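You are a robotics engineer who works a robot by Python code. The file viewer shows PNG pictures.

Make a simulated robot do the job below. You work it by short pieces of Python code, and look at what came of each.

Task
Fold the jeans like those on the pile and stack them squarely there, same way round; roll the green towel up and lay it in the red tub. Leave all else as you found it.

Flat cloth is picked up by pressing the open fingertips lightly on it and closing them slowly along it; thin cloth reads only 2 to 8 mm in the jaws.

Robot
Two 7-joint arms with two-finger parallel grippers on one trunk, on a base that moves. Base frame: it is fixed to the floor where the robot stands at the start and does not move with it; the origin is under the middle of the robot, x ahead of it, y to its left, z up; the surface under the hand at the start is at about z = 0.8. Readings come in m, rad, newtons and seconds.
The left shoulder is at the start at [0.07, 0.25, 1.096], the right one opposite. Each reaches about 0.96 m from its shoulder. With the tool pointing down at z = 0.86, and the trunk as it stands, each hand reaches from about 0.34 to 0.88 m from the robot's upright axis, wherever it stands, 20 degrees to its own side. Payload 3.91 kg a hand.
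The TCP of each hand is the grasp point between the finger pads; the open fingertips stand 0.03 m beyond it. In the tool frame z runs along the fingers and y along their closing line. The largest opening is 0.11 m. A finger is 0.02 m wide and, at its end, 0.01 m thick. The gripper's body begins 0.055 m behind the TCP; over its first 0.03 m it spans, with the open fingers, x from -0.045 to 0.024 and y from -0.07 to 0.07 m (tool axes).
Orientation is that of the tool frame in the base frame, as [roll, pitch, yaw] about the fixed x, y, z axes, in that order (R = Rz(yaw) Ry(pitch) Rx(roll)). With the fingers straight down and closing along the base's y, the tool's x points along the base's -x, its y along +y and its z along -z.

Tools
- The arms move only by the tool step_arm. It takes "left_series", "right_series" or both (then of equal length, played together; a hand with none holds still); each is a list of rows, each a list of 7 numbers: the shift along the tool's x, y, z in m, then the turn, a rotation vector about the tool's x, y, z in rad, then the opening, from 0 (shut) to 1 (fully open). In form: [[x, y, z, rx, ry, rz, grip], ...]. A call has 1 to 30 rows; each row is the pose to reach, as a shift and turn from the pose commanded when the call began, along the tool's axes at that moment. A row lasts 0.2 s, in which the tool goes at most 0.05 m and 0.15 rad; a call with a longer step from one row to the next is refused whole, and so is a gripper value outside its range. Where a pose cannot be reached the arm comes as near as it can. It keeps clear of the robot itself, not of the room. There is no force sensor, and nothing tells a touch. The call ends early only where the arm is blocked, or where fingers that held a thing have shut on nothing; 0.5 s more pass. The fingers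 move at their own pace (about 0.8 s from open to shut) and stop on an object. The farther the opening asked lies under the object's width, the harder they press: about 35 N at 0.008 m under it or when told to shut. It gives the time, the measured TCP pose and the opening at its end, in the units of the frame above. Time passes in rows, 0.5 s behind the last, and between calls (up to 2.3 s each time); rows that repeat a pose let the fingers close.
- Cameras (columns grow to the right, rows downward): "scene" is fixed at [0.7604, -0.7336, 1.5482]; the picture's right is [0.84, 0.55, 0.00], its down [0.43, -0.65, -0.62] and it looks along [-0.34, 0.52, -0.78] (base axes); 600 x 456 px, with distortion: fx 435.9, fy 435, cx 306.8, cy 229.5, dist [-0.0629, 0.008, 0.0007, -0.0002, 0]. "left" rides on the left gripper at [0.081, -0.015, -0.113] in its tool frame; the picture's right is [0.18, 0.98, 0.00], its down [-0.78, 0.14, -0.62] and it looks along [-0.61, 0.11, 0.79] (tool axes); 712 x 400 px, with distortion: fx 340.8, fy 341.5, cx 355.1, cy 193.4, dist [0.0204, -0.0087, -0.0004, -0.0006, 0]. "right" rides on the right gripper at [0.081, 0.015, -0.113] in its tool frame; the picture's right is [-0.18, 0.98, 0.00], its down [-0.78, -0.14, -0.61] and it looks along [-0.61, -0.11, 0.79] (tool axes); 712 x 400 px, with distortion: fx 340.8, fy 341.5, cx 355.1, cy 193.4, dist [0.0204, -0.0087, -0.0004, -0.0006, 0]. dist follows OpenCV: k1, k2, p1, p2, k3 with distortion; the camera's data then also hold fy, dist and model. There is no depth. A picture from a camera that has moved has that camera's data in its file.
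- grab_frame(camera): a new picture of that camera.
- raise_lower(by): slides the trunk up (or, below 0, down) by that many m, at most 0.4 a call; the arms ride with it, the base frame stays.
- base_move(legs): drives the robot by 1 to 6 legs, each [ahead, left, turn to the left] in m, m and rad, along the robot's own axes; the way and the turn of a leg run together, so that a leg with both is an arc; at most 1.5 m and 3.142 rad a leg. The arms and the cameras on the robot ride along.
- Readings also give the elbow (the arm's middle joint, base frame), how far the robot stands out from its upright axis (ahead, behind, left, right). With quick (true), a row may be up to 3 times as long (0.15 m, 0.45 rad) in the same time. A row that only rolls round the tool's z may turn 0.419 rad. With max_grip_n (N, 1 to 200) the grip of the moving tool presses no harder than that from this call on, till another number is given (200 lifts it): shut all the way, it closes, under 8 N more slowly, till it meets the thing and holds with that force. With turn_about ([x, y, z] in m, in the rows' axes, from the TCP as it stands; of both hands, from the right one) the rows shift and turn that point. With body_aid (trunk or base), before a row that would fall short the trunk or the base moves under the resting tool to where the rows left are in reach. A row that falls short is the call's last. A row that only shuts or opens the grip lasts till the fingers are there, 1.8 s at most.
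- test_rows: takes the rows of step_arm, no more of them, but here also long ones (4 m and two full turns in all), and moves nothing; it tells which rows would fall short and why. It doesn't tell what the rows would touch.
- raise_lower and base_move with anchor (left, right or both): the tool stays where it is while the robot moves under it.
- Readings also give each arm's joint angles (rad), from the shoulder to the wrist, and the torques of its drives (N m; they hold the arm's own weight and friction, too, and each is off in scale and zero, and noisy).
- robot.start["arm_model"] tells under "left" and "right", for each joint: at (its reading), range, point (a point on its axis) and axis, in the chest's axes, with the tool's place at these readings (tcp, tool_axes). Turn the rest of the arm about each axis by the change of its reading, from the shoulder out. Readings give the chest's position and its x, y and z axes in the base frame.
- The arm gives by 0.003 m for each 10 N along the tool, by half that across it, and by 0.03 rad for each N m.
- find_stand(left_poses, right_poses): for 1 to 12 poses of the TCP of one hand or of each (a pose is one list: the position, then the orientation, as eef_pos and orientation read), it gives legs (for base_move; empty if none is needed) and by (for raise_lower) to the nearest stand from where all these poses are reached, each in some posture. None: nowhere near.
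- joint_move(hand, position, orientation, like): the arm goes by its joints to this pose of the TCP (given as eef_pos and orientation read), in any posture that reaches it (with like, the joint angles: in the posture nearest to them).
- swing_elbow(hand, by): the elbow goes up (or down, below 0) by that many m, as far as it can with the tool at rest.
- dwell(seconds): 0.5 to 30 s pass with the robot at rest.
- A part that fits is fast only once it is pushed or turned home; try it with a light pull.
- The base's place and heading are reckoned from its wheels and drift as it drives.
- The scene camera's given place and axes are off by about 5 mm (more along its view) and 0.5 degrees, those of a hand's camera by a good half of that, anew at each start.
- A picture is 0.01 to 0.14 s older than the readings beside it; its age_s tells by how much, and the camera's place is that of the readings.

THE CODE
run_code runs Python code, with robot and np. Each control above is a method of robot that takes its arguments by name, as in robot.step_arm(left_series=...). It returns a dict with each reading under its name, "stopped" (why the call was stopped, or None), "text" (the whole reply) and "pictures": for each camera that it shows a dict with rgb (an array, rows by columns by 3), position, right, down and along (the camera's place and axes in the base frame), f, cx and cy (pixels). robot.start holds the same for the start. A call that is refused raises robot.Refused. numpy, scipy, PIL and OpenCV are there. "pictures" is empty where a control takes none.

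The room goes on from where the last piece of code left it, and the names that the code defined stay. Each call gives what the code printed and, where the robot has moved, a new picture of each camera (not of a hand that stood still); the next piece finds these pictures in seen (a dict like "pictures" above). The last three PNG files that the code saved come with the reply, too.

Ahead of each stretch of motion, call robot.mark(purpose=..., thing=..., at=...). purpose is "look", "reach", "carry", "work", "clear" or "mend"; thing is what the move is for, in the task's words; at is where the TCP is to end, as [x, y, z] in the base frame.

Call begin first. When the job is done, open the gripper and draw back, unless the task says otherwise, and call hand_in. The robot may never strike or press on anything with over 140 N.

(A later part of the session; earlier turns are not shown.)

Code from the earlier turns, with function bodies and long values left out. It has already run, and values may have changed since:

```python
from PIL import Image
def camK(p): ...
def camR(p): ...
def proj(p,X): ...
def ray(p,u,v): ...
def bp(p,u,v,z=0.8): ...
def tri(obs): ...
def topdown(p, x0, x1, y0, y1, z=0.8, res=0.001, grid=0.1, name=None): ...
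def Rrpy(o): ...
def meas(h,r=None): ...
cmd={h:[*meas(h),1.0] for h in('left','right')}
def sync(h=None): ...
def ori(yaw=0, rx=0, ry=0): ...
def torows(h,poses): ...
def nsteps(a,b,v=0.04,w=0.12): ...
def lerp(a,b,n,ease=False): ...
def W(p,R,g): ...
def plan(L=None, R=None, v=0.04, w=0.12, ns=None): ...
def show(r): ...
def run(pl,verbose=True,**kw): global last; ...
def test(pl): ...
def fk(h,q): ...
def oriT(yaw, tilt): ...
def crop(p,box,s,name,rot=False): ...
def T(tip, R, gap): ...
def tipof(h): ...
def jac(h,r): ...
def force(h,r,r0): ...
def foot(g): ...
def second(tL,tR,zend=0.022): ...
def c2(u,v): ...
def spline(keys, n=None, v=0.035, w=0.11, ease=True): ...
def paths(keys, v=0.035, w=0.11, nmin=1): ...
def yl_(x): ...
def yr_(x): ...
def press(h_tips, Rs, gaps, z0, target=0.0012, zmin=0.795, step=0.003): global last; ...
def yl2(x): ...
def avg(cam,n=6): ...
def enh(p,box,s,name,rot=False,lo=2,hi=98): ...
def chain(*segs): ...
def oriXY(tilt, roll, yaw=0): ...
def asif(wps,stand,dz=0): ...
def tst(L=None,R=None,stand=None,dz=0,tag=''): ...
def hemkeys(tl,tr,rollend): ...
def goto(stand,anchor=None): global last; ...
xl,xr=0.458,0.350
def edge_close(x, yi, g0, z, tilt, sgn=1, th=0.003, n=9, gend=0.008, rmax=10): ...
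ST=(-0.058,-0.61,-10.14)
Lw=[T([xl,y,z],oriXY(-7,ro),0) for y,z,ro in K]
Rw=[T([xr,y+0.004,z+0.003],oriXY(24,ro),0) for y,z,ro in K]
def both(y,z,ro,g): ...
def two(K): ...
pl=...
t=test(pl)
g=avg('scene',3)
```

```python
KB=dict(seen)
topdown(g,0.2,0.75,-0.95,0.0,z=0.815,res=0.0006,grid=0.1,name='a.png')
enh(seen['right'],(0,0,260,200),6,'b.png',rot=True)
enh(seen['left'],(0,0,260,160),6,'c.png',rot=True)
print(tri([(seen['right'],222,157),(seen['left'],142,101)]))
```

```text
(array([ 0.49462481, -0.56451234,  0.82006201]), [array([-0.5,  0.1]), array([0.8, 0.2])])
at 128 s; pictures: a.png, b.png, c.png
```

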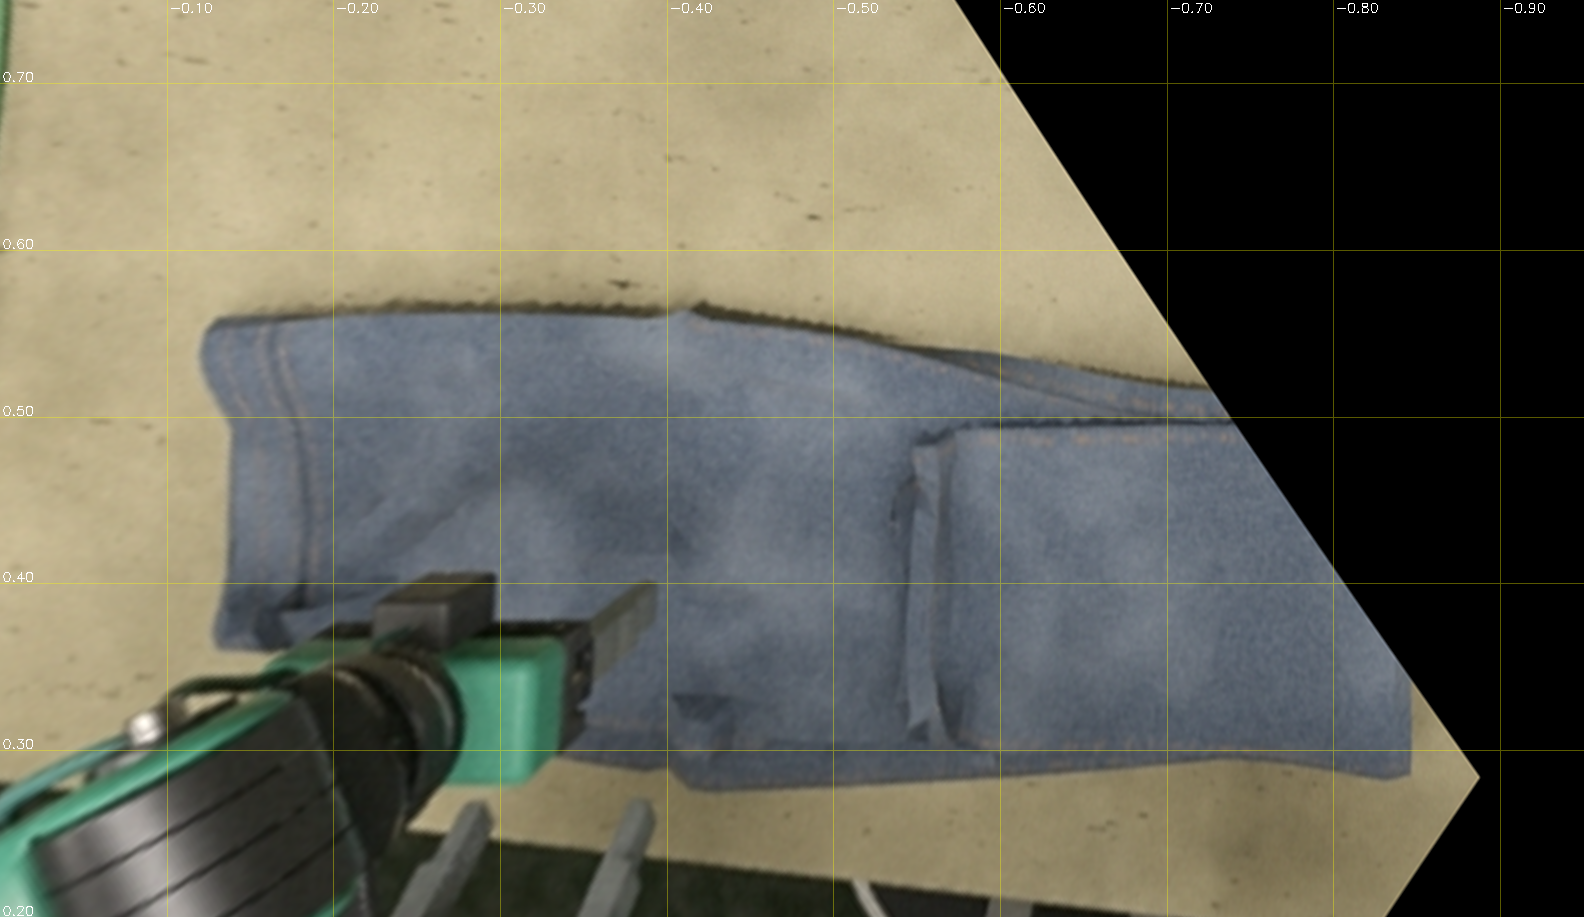

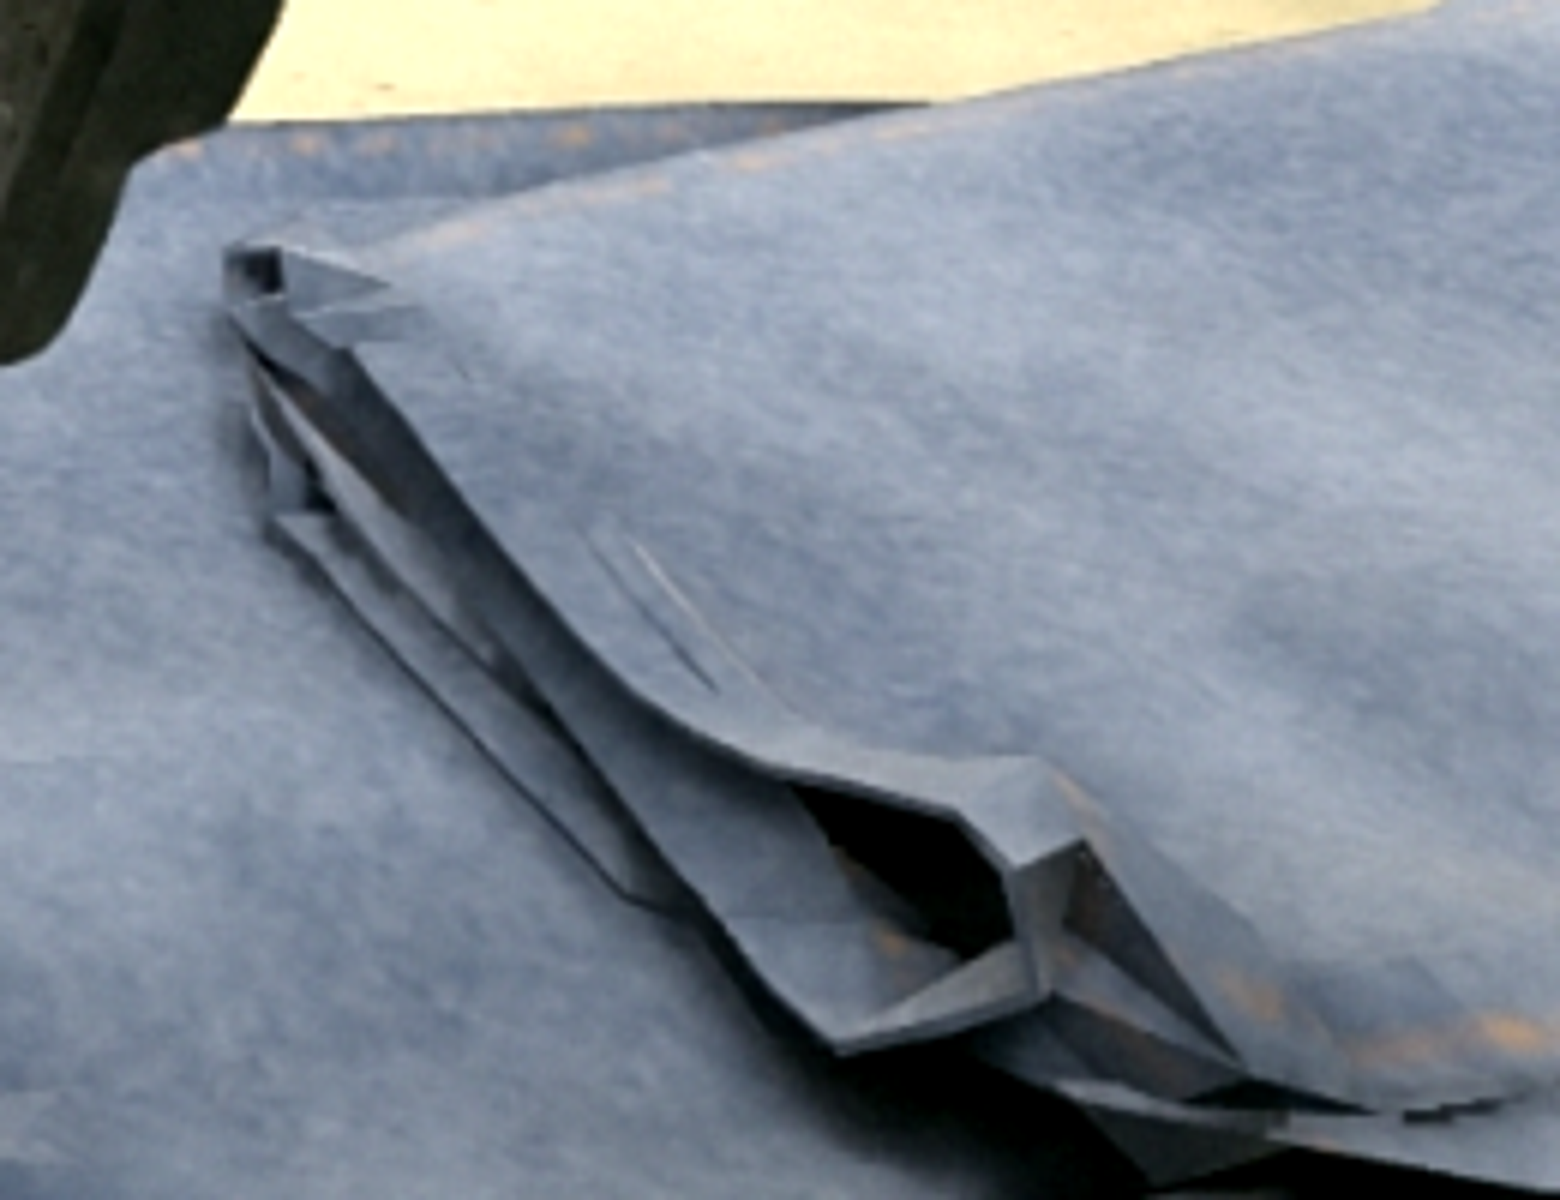

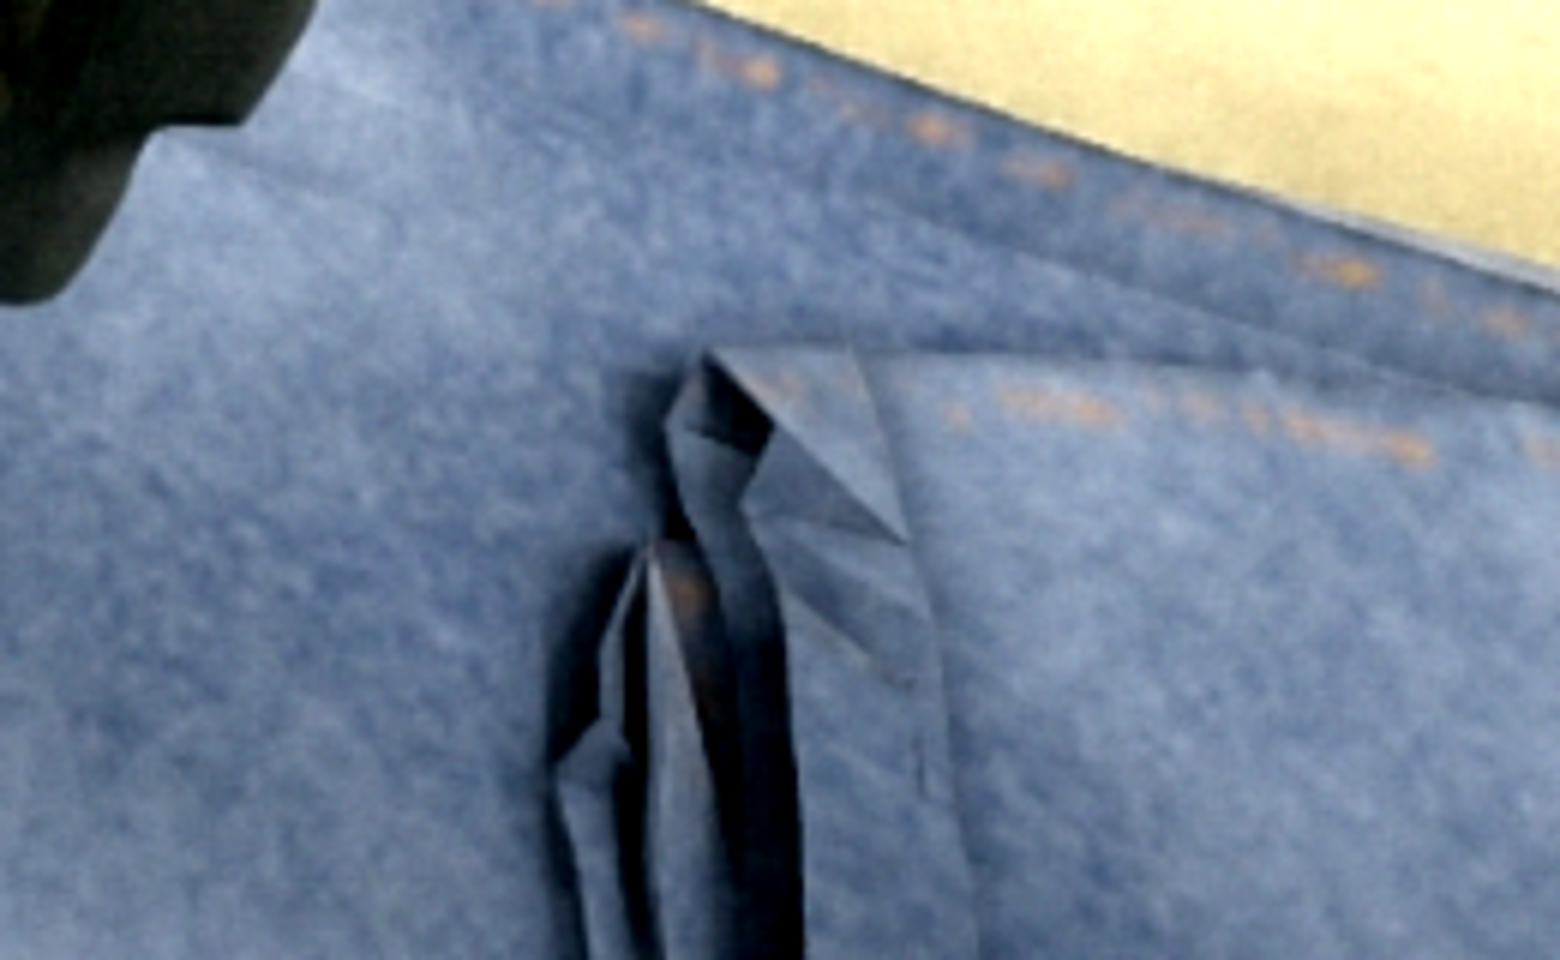

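```python
robot.mark(purpose='reach',thing='jeans',at=[0.385,-0.15,0.93])
r=goto((-0.02,-0.35,-10))
pl=paths({'left':[T([0.525,-0.15,0.885],oriXY(-5,-2.5),0.06)],'right':[T([0.385,-0.15,0.885],oriXY(18,-2.5),0.06)]},v=0.03)
r=run(pl)
gl=avg('left',2); gr=avg('right',2)
a=topdown(gl,0.3,0.65,-0.4,0.05,z=0.81,res=0.0005,grid=0.05)
b=topdown(gr,0.3,0.65,-0.4,0.05,z=0.81,res=0.0005,grid=0.05)
Image.fromarray(np.hstack([a,b])).save('a.png')
```

```text
left [ 0.5042 -0.1472  0.959 ] [ 3.141 -0.124 -3.14 ] gap 0.0707 err [0. 0. 0.] q [0.949, 1.0, -1.182, 2.007, 1.325, -1.627, 1.122] elb [0.3438, 0.1748, 1.156]
right [ 0.3809 -0.1432  0.9621] [-3.14   0.419 -3.138] gap 0.0709 err [0. 0. 0.] q [1.293, -0.377, -1.794, 1.609, -2.239, 1.588, -1.271] elb [0.3839, -0.5029, 1.1812]
t 130.5 base [-0.0129, -0.3461, -0.17] chest [-0.0098, -0.3452, 1.2848] stopped None
left [ 0.5276 -0.1482  0.915 ] [-3.096 -0.089  3.138] gap 0.0598 err [-0.      0.0005  0.0001] q [0.89, 0.974, -1.192, 1.909, 1.255, -1.508, 1.044] elb [0.3408, 0.169, 1.14]
right [ 0.3754 -0.1481  0.9135] [-3.098  0.316 -3.129] gap 0.0599 err [-0.0003  0.0007 -0.    ] q [1.227, -0.375, -1.847, 1.529, -2.19, 1.536, -1.319] elb [0.3759, -0.502, 1.1571]
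t 131.3 base [-0.0128, -0.3463, -0.17] chest [-0.0098, -0.3449, 1.2848] stopped None
at 131 s; pictures: scene, right, left, a.png
```

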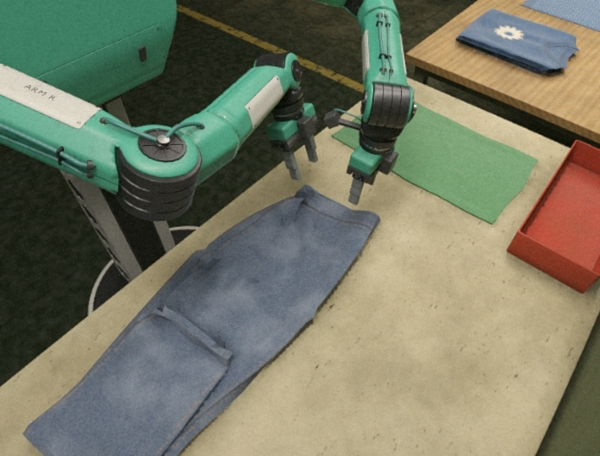

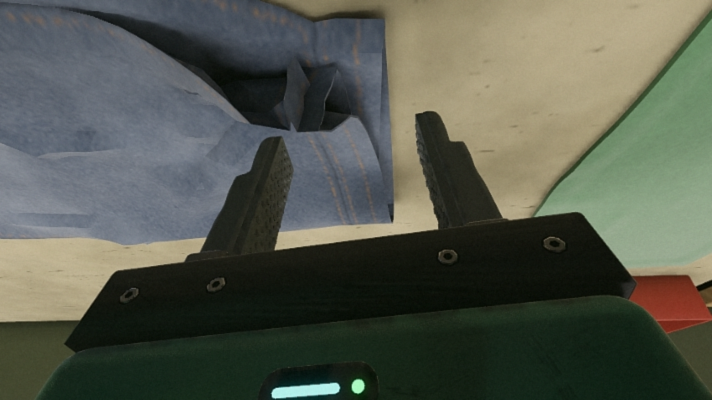

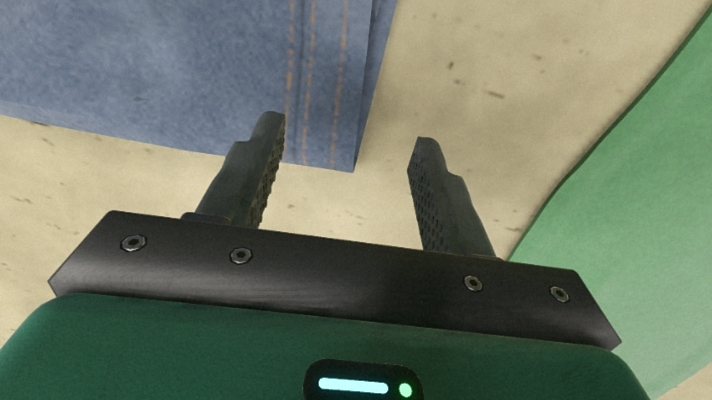

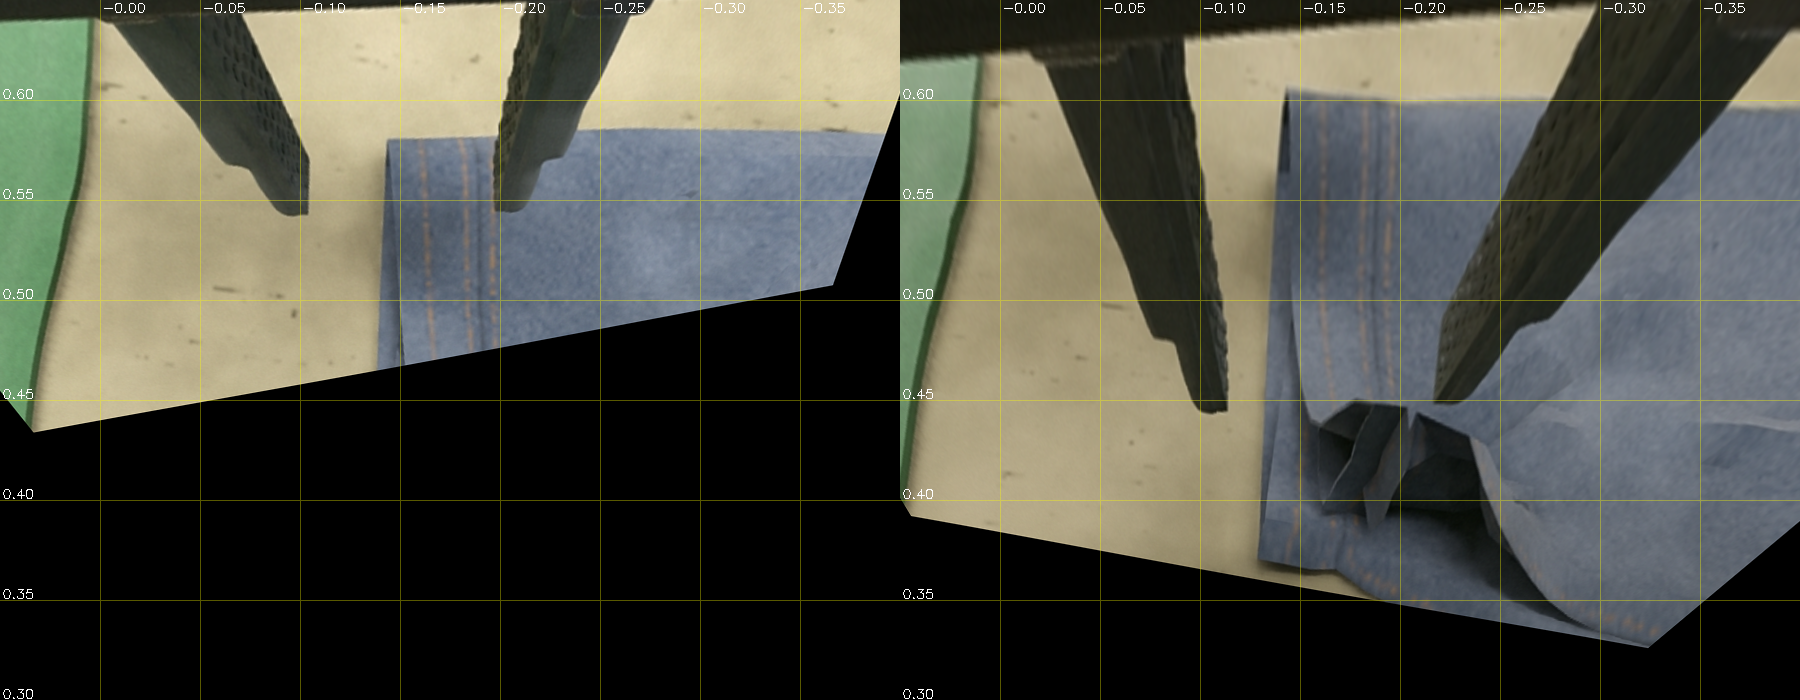

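```python
robot.mark(purpose='reach',thing='jeans',at=[0.395,-0.153,0.836])
xl,xr=0.54,0.403; yil,yir=-0.183,-0.186; gl_,gr_=0.056,0.066
RL=oriXY(-5,-3); RR=oriXY(18,-3)
r=run(paths({'left':[T([xl,yil+gl_/2,0.84],RL,gl_),T([xl,yil+gl_/2,0.818],RL,gl_)],'right':[T([0.435,yir+gr_/2,0.835],RR,gr_),T([xr+0.004,yir+gr_/2,0.821],RR,gr_)]},v=0.022))
z=press({'left':(xl,yil+gl_/2),'right':(xr,yir+gr_/2)},{'left':RL,'right':RR},{'left':gl_,'right':gr_},{'left':0.803,'right':0.807},target=0.0016)
```

```text
left [ 0.542  -0.1532  0.8476] [-3.088 -0.087  3.138] gap 0.0567 err [-0.0006  0.0002 -0.0002] q [0.82, 0.902, -1.223, 1.765, 1.182, -1.403, 0.979] elb [0.3441, 0.1509, 1.111]
right [ 0.3975 -0.1517  0.849 ] [-3.086  0.316 -3.126] gap 0.0659 err [-0.0002 -0.0002 -0.0005] q [1.148, -0.379, -1.932, 1.384, -2.244, 1.424, -1.377] elb [0.3649, -0.5, 1.13]
t 133.0 base [-0.0129, -0.3462, -0.172] chest [-0.0099, -0.3451, 1.2849] stopped None
0 left cmd 0.803 tip [ 0.54   -0.1553  0.806 ] give 0.0032 F [-2.8  0.4  8. ]
0 right cmd 0.807 tip [ 0.4035 -0.1524  0.8105] give 0.0039 F [ 4.8 -1.8  9. ]
at 134 s; pictures: scene, right, left
```

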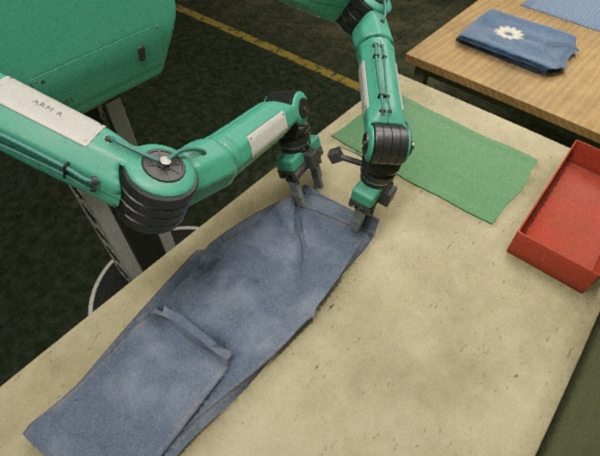

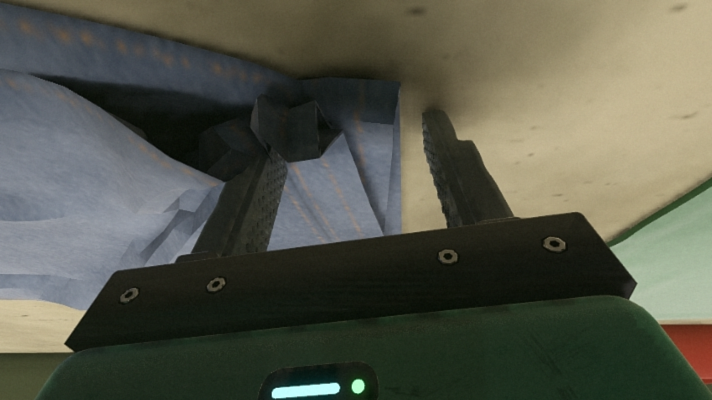

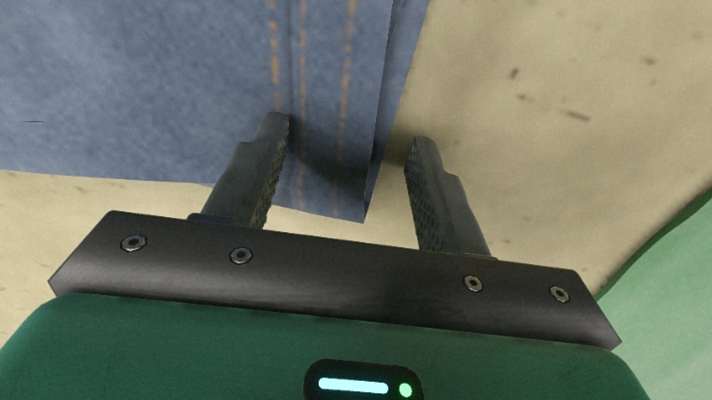

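```python
pl={'left':edge_close(xl,yil,gl_,0.8035,-5,sgn=-1,th=0.0035,n=8,rmax=11),'right':edge_close(xr,yir,gr_,0.808,18,sgn=-1,th=0.005,n=8,rmax=12)}
r=run(pl)
```

```text
STOPPED stopped in row 8 (right hand): the held thing left the tool; the commanded pose is now the measured one
time: 136.1
left_eef_pos: [0.5425, -0.17, 0.8367]
left_orientation: [-2.96, -0.087, 3.124]
left_finger_gap: 0.0137
left_joint angles: [0.773, 0.899, -1.19, 1.74, 1.237, -1.295, 0.918]
left_joint torques: [16.31, 8.35, 6.76, 3.24, -0.03, 0.41, -0.09]
left_elbow: [0.3371, 0.151, 1.102]
right_eef_pos: [0.3946, -0.1654, 0.8408]
right_orientation: [-2.979, 0.314, -3.094]
right_finger_gap: 0.016
right_joint angles: [1.094, -0.38, -1.916, 1.358, -2.279, 1.534, -1.433]
right_joint torques: [16.98, -7.59, 6.72, 2.74, -0.23, -0.33, -0.19]
right_elbow: [0.3559, -0.497, 1.1119]
right hand out of reach, approached as far as the arm can: row 7 (row 7: the arm would meet the robot's body; short by 0.005 m and 0.07 rad)
left joints allow a turn about the tool's z of: [3.84, -2.094]
right joints allow a turn about the tool's z of: [1.222, -0.175]
trunk travel left (down, up): [-0.721, 0.219]
robot x, y, heading: [-0.0129, -0.3463, -0.172]
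stands out: [0.58, 0.29, 0.64, 0.32]
chest position: [-0.0105, -0.3452, 1.2852]
chest axes: [[0.9849, -0.1729, -0.0029], [0.1729, 0.9849, -0.0021], [0.0032, 0.0016, 1.0]]
stopped in row 8 (right hand): the held thing left the tool; the commanded pose is now the measured one
left [ 0.5425 -0.17    0.8367] [-2.96  -0.087  3.124] gap 0.0137 err [0. 0. 0.] q [0.773, 0.899, -1.19, 1.74, 1.237, -1.295, 0.918] elb [0.3371, 0.151, 1.102]
right [ 0.3946 -0.1654  0.8408] [-2.979  0.314 -3.094] gap 0.016 err [0. 0. 0.] q [1.094, -0.38, -1.916, 1.358, -2.279, 1.534, -1.433] elb [0.3559, -0.497, 1.1119]
t 136.1 base [-0.0129, -0.3463, -0.172] chest [-0.0105, -0.3452, 1.2852] stopped stopped in row 8 (right hand): the held thing left the tool; the commanded pose is now the measured one
at 136 s; pictures: scene, right, left
```

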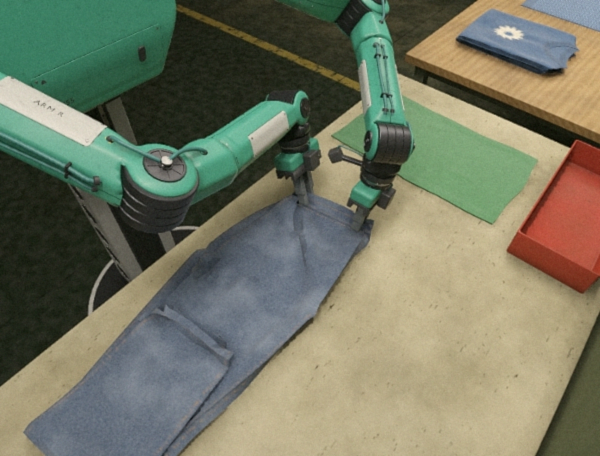

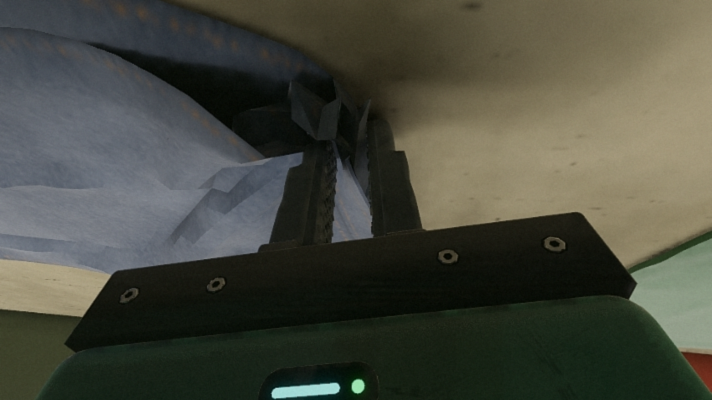

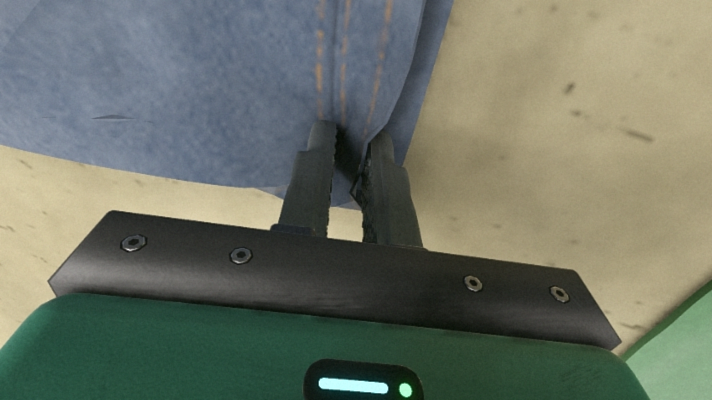

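```python
gl=avg('left',4); gr=avg('right',4); g=avg('scene',4)
def gam(p,box,s,name,gm=0.6,rot=False):
    a=p['rgb'][box[1]:box[3],box[0]:box[2]].astype(float); a=a/np.percentile(a,99.5)
    im=Image.fromarray((255*np.clip(a,0,1)**gm).astype(np.uint8)); im=im.resize((im.width*s,im.height*s),Image.BICUBIC)
    if rot: im=im.rotate(180)
    im.save(name)
gam(gl,(260,0,480,240),5,'a.png',0.8); gam(gr,(210,30,460,250),5,'b.png',0.5); gam(g,(270,160,400,270),10,'c.png',0.8)
```

```text
at 136 s; pictures: a.png, b.png, c.png
```

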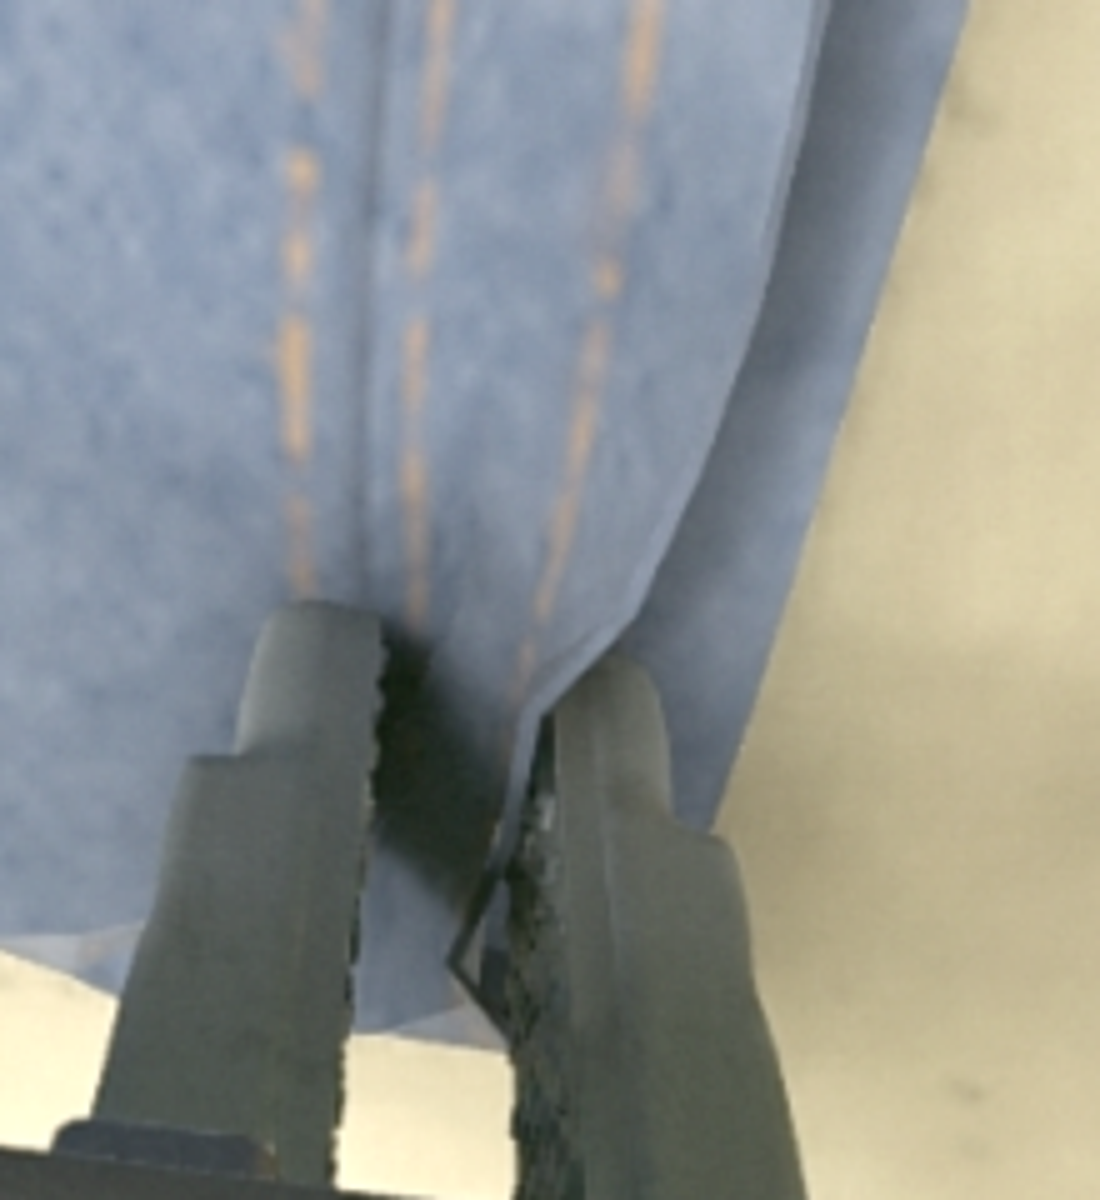

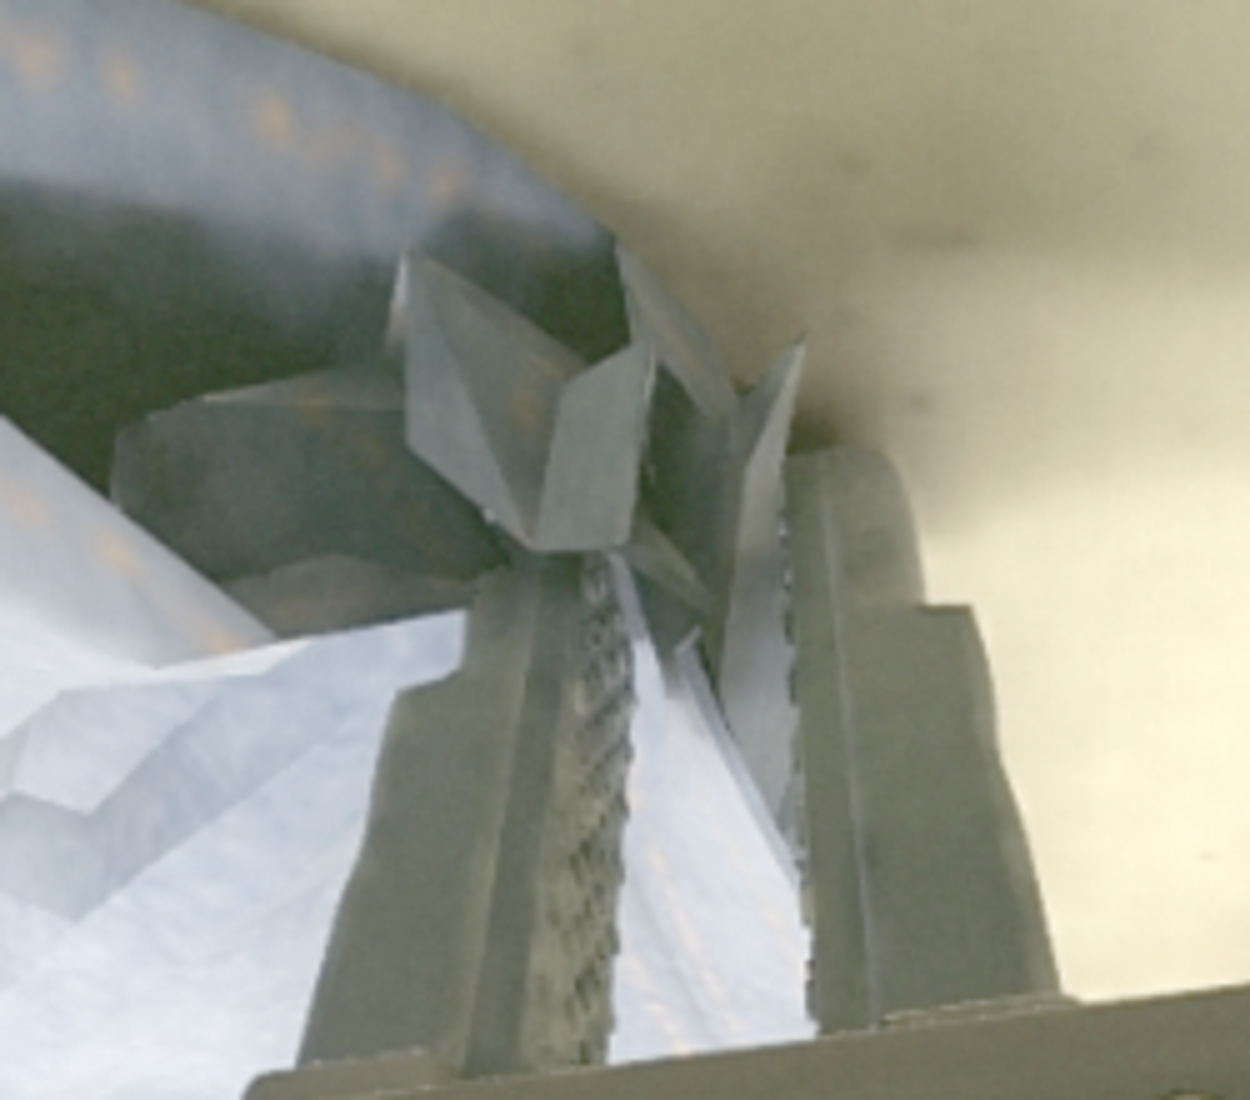

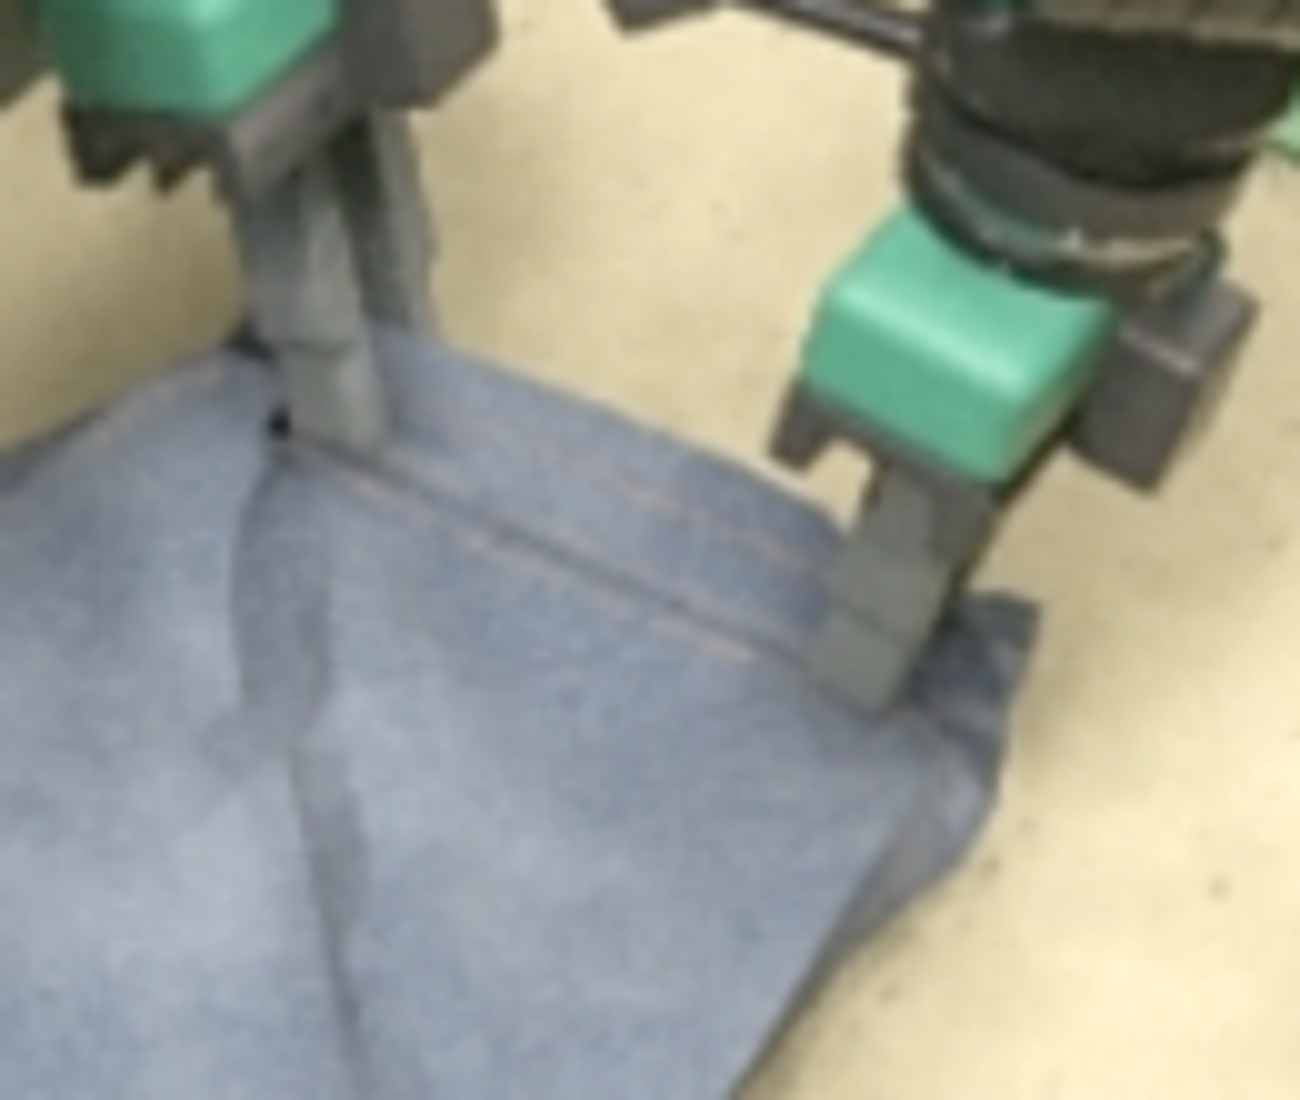

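```python
robot.mark(purpose='work',thing='jeans',at=[0.395,-0.29,1.07])
pL_,RL_,_=cmd['left']; pR_,RR_,_=cmd['right']
r=run({'left':[(pL_+[0,-0.001,-0.001],RL_,0.04),(pL_+[0,-0.002,-0.001],RL_,0)],'right':[(pR_+[0,-0.002,-0.001],RR_,0.05),(pR_+[0,-0.004,-0.001],RR_,0)]})
K=[(-0.185,0.86,-6),(-0.225,0.96,0),(-0.29,1.04,6)]
if min(r['left_finger_gap'],r['right_finger_gap'])>0.002:
    pl=paths({'left':[T([xl,y,z],oriXY(-5,ro),0) for y,z,ro in K],'right':[T([xr,y,z+0.003],oriXY(18,ro),0) for y,z,ro in K]},v=0.03)
    t=test(pl)
    if 'every row is in reach' in t['text']: r=run(pl)
```

```text
left [ 0.5426 -0.1723  0.8378] [-2.958 -0.089  3.124] gap 0.0063 err [ 0.0001 -0.0003  0.0021] q [0.775, 0.894, -1.189, 1.737, 1.239, -1.297, 0.918] elb [0.3379, 0.149, 1.101]
right [ 0.3955 -0.1684  0.842 ] [-2.986  0.32  -3.094] gap 0.0085 err [0.0009 0.001  0.0022] q [1.1, -0.37, -1.915, 1.372, -2.285, 1.529, -1.428] elb [0.358, -0.5011, 1.1129]
t 136.9 base [-0.0128, -0.3462, -0.17] chest [-0.0112, -0.3454, 1.2854] stopped None
11 rows; every row is in reach
left [ 0.5424 -0.2943  1.0678] [ 3.035 -0.091 -3.134] gap 0.0045 err [-0.0002 -0.0012 -0.0019] q [1.379, 0.621, -1.396, 1.836, 1.501, -1.792, 1.381] elb [0.461, 0.043, 1.2252]
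right [ 0.3943 -0.2959  1.0694] [3.027 0.313 3.11 ] gap 0.0077 err [ 0.0006 -0.0029 -0.002 ] q [1.358, 0.058, -1.51, 2.056, -2.073, 1.676, -1.365] elb [0.397, -0.6772, 1.202]
t 139.6 base [-0.0129, -0.3462, -0.17] chest [-0.009, -0.3479, 1.2851] stopped None
at 140 s; pictures: scene, right, left
```

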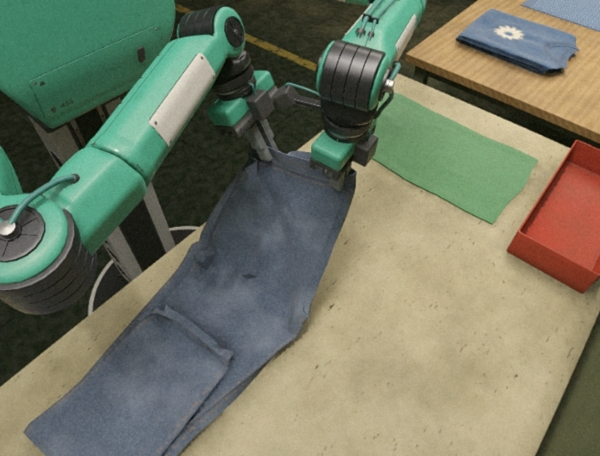

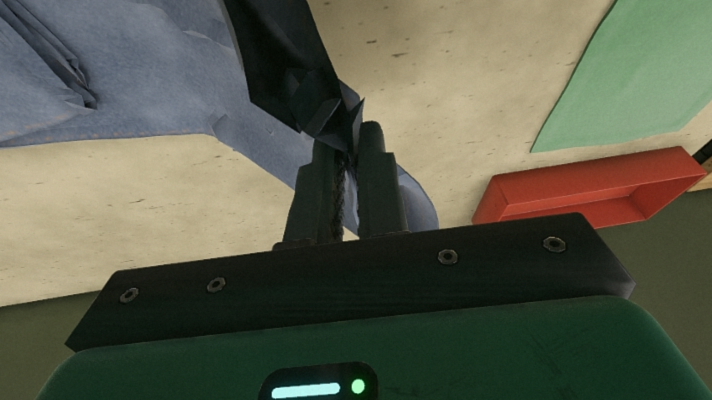

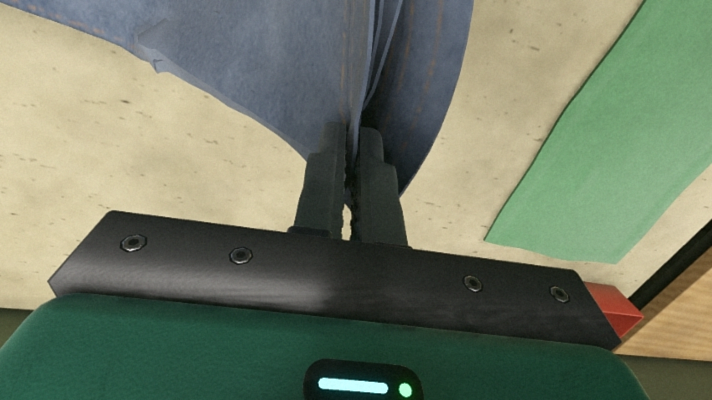

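```python
ST=(-0.013,-0.67,-9.8)
K=[(-0.72,0.99,14),(-0.80,0.915,24),(-0.838,0.848,30)]
Lw=[T([xl,y,z],oriXY(-5,ro),0) for y,z,ro in K]; Rw=[T([xr,y-0.003,z+0.003],oriXY(18,ro),0) for y,z,ro in K]
tst(Lw+[T([xl,-0.93,0.85],oriXY(-5,5),0.05)],Rw+[T([xr,-0.93,0.85],oriXY(18,5),0.05)],ST)
```

```text
(-0.013, -0.67, -9.8) 0 : every row is in reach
at 140 s; pictures: scene
```

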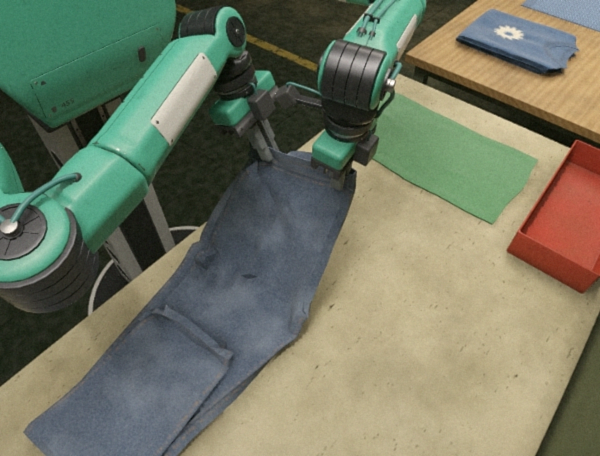

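```python
robot.mark(purpose='work',thing='jeans',at=[0.395,-0.855,0.875])
r=goto(ST)
pl=paths({'left':Lw,'right':Rw},v=0.03)
t=test(pl)
if 'every row is in reach' in t['text']: r=run(pl)
g=avg('scene',3)
topdown(g,0.2,0.75,-0.95,-0.2,z=0.82,res=0.0006,grid=0.1,name='a.png')
```

```text
left [ 0.5441 -0.6239  1.0679] [ 3.037 -0.091 -3.138] gap 0.0045 err [0. 0. 0.] q [1.379, 0.621, -1.395, 1.838, 1.501, -1.792, 1.381] elb [0.4631, -0.2881, 1.225]
right [ 0.3954 -0.6245  1.0686] [3.03  0.312 3.107] gap 0.0077 err [0. 0. 0.] q [1.358, 0.056, -1.51, 2.054, -2.075, 1.676, -1.363] elb [0.396, -1.0069, 1.2019]
t 142.7 base [-0.0108, -0.6759, -0.17] chest [-0.0079, -0.6756, 1.2851] stopped None
12 rows; every row is in reach
left [ 0.5403 -0.8571  0.8735] [ 2.613 -0.078 -3.094] gap 0.0045 err [-0.0023 -0.0042 -0.0004] q [1.248, -0.237, -1.799, 0.813, 1.381, -1.778, 1.314] elb [0.4359, -0.619, 1.159]
right [ 0.3945 -0.8579  0.8761] [2.59  0.276 2.981] gap 0.0076 err [ 0.0008 -0.0026  0.0004] q [0.946, 0.888, -1.625, 2.135, -2.346, 0.749, -1.833] elb [0.1718, -1.267, 1.1278]
t 145.7 base [-0.0108, -0.6758, -0.17] chest [-0.0094, -0.6807, 1.2849] stopped None
at 146 s; pictures: scene, right, left, a.png
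```

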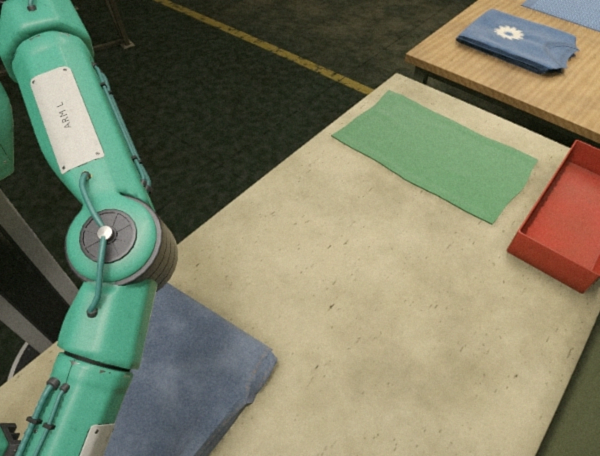

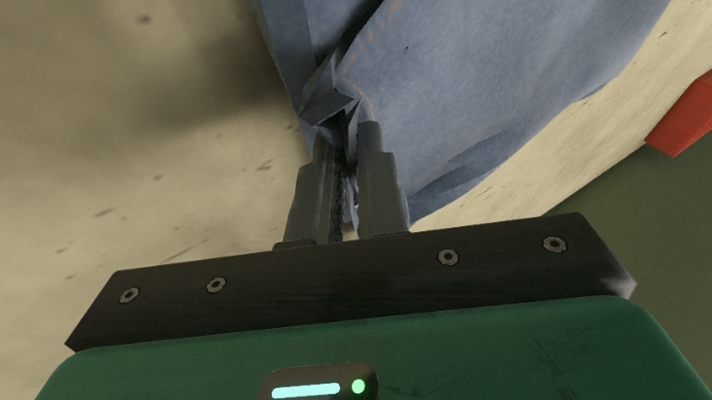

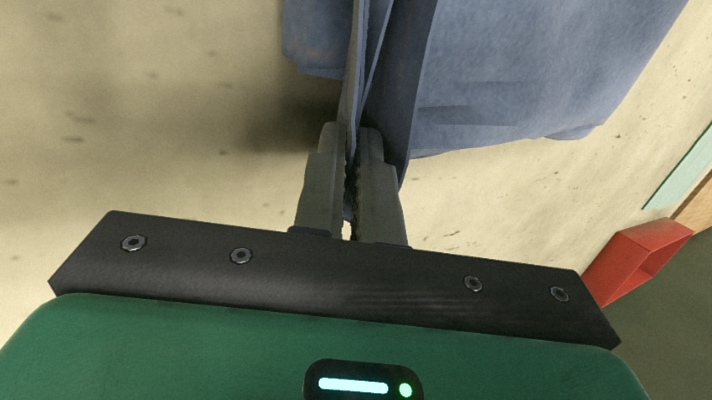

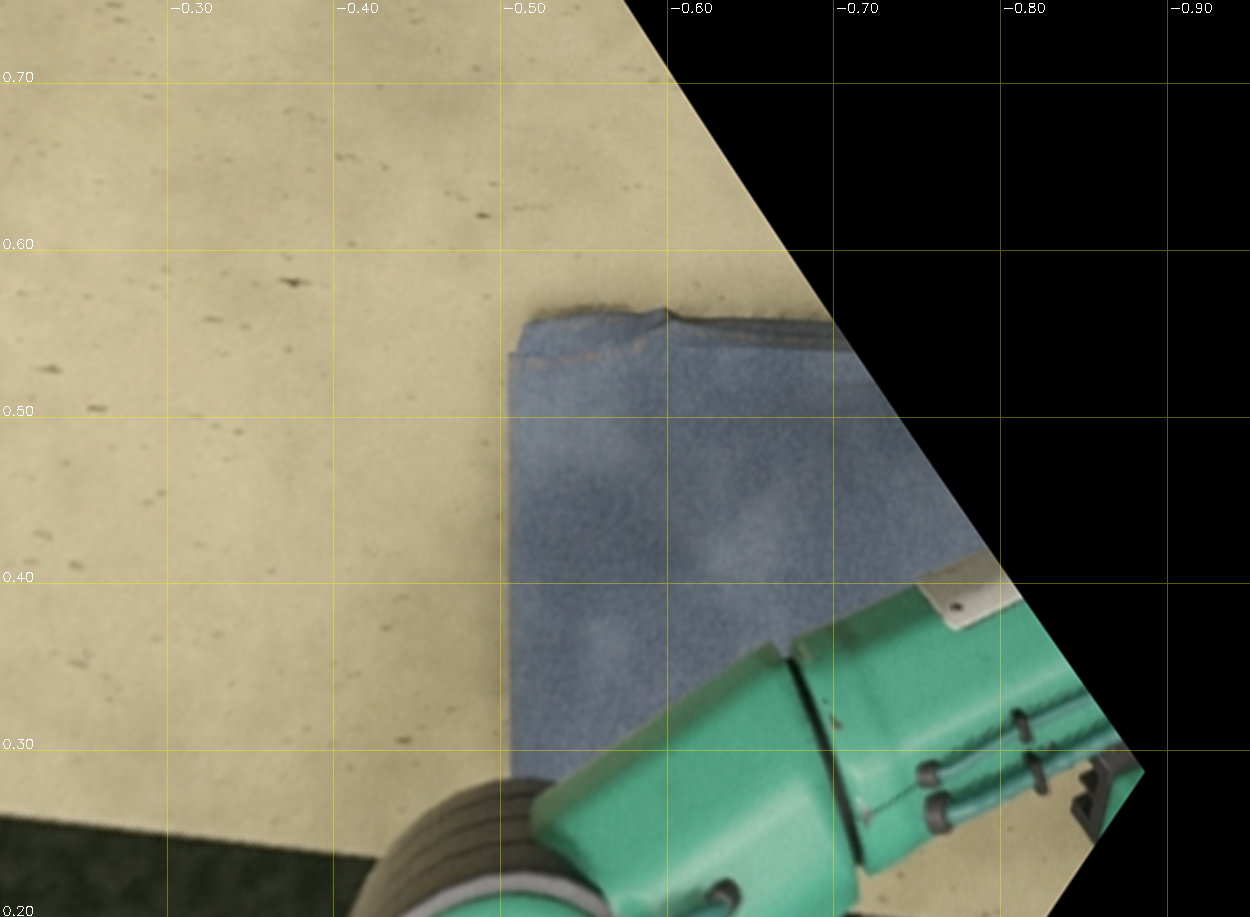

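```python
robot.mark(purpose='clear',thing='jeans',at=[0.39,-0.96,0.95])
def both(y,z,ro,g): return T([xl,y,z],oriXY(-5,ro),g),T([xr,y-0.003,z+0.004],oriXY(18,ro),g)
pl=chain(lambda:paths(two([(-0.843,0.838,30,0)]),v=0.018),
         lambda:paths(two([(-0.856,0.837,24,0.035)]),v=0.018,nmin=3),
         lambda:paths(two([(-0.885,0.829,6,0.035),(-0.925,0.82,0,0.035),(-0.955,0.85,0,0.05),(-0.93,0.95,0,0.07)]),v=0.024))
t=test(pl)
if 'every row is in reach' in t['text']: r=run(pl)
```

```text
16 rows; every row is in reach
left [ 0.5425 -0.9311  0.9793] [ 3.138 -0.087 -3.142] gap 0.07 err [-0.0001 -0.0011 -0.0006] q [1.361, -0.098, -1.569, 1.112, 1.456, -1.515, 1.388] elb [0.47, -0.5701, 1.2021]
right [ 0.3936 -0.9341  0.9821] [3.135 0.314 3.14 ] gap 0.0695 err [-0.0001 -0.0011 -0.0004] q [1.243, 0.911, -1.611, 2.332, -2.231, 1.4, -1.841] elb [0.201, -1.2781, 1.1999]
t 150.4 base [-0.0108, -0.6758, -0.17] chest [-0.0089, -0.6804, 1.2849] stopped None
at 150 s; pictures: scene, right, left
```

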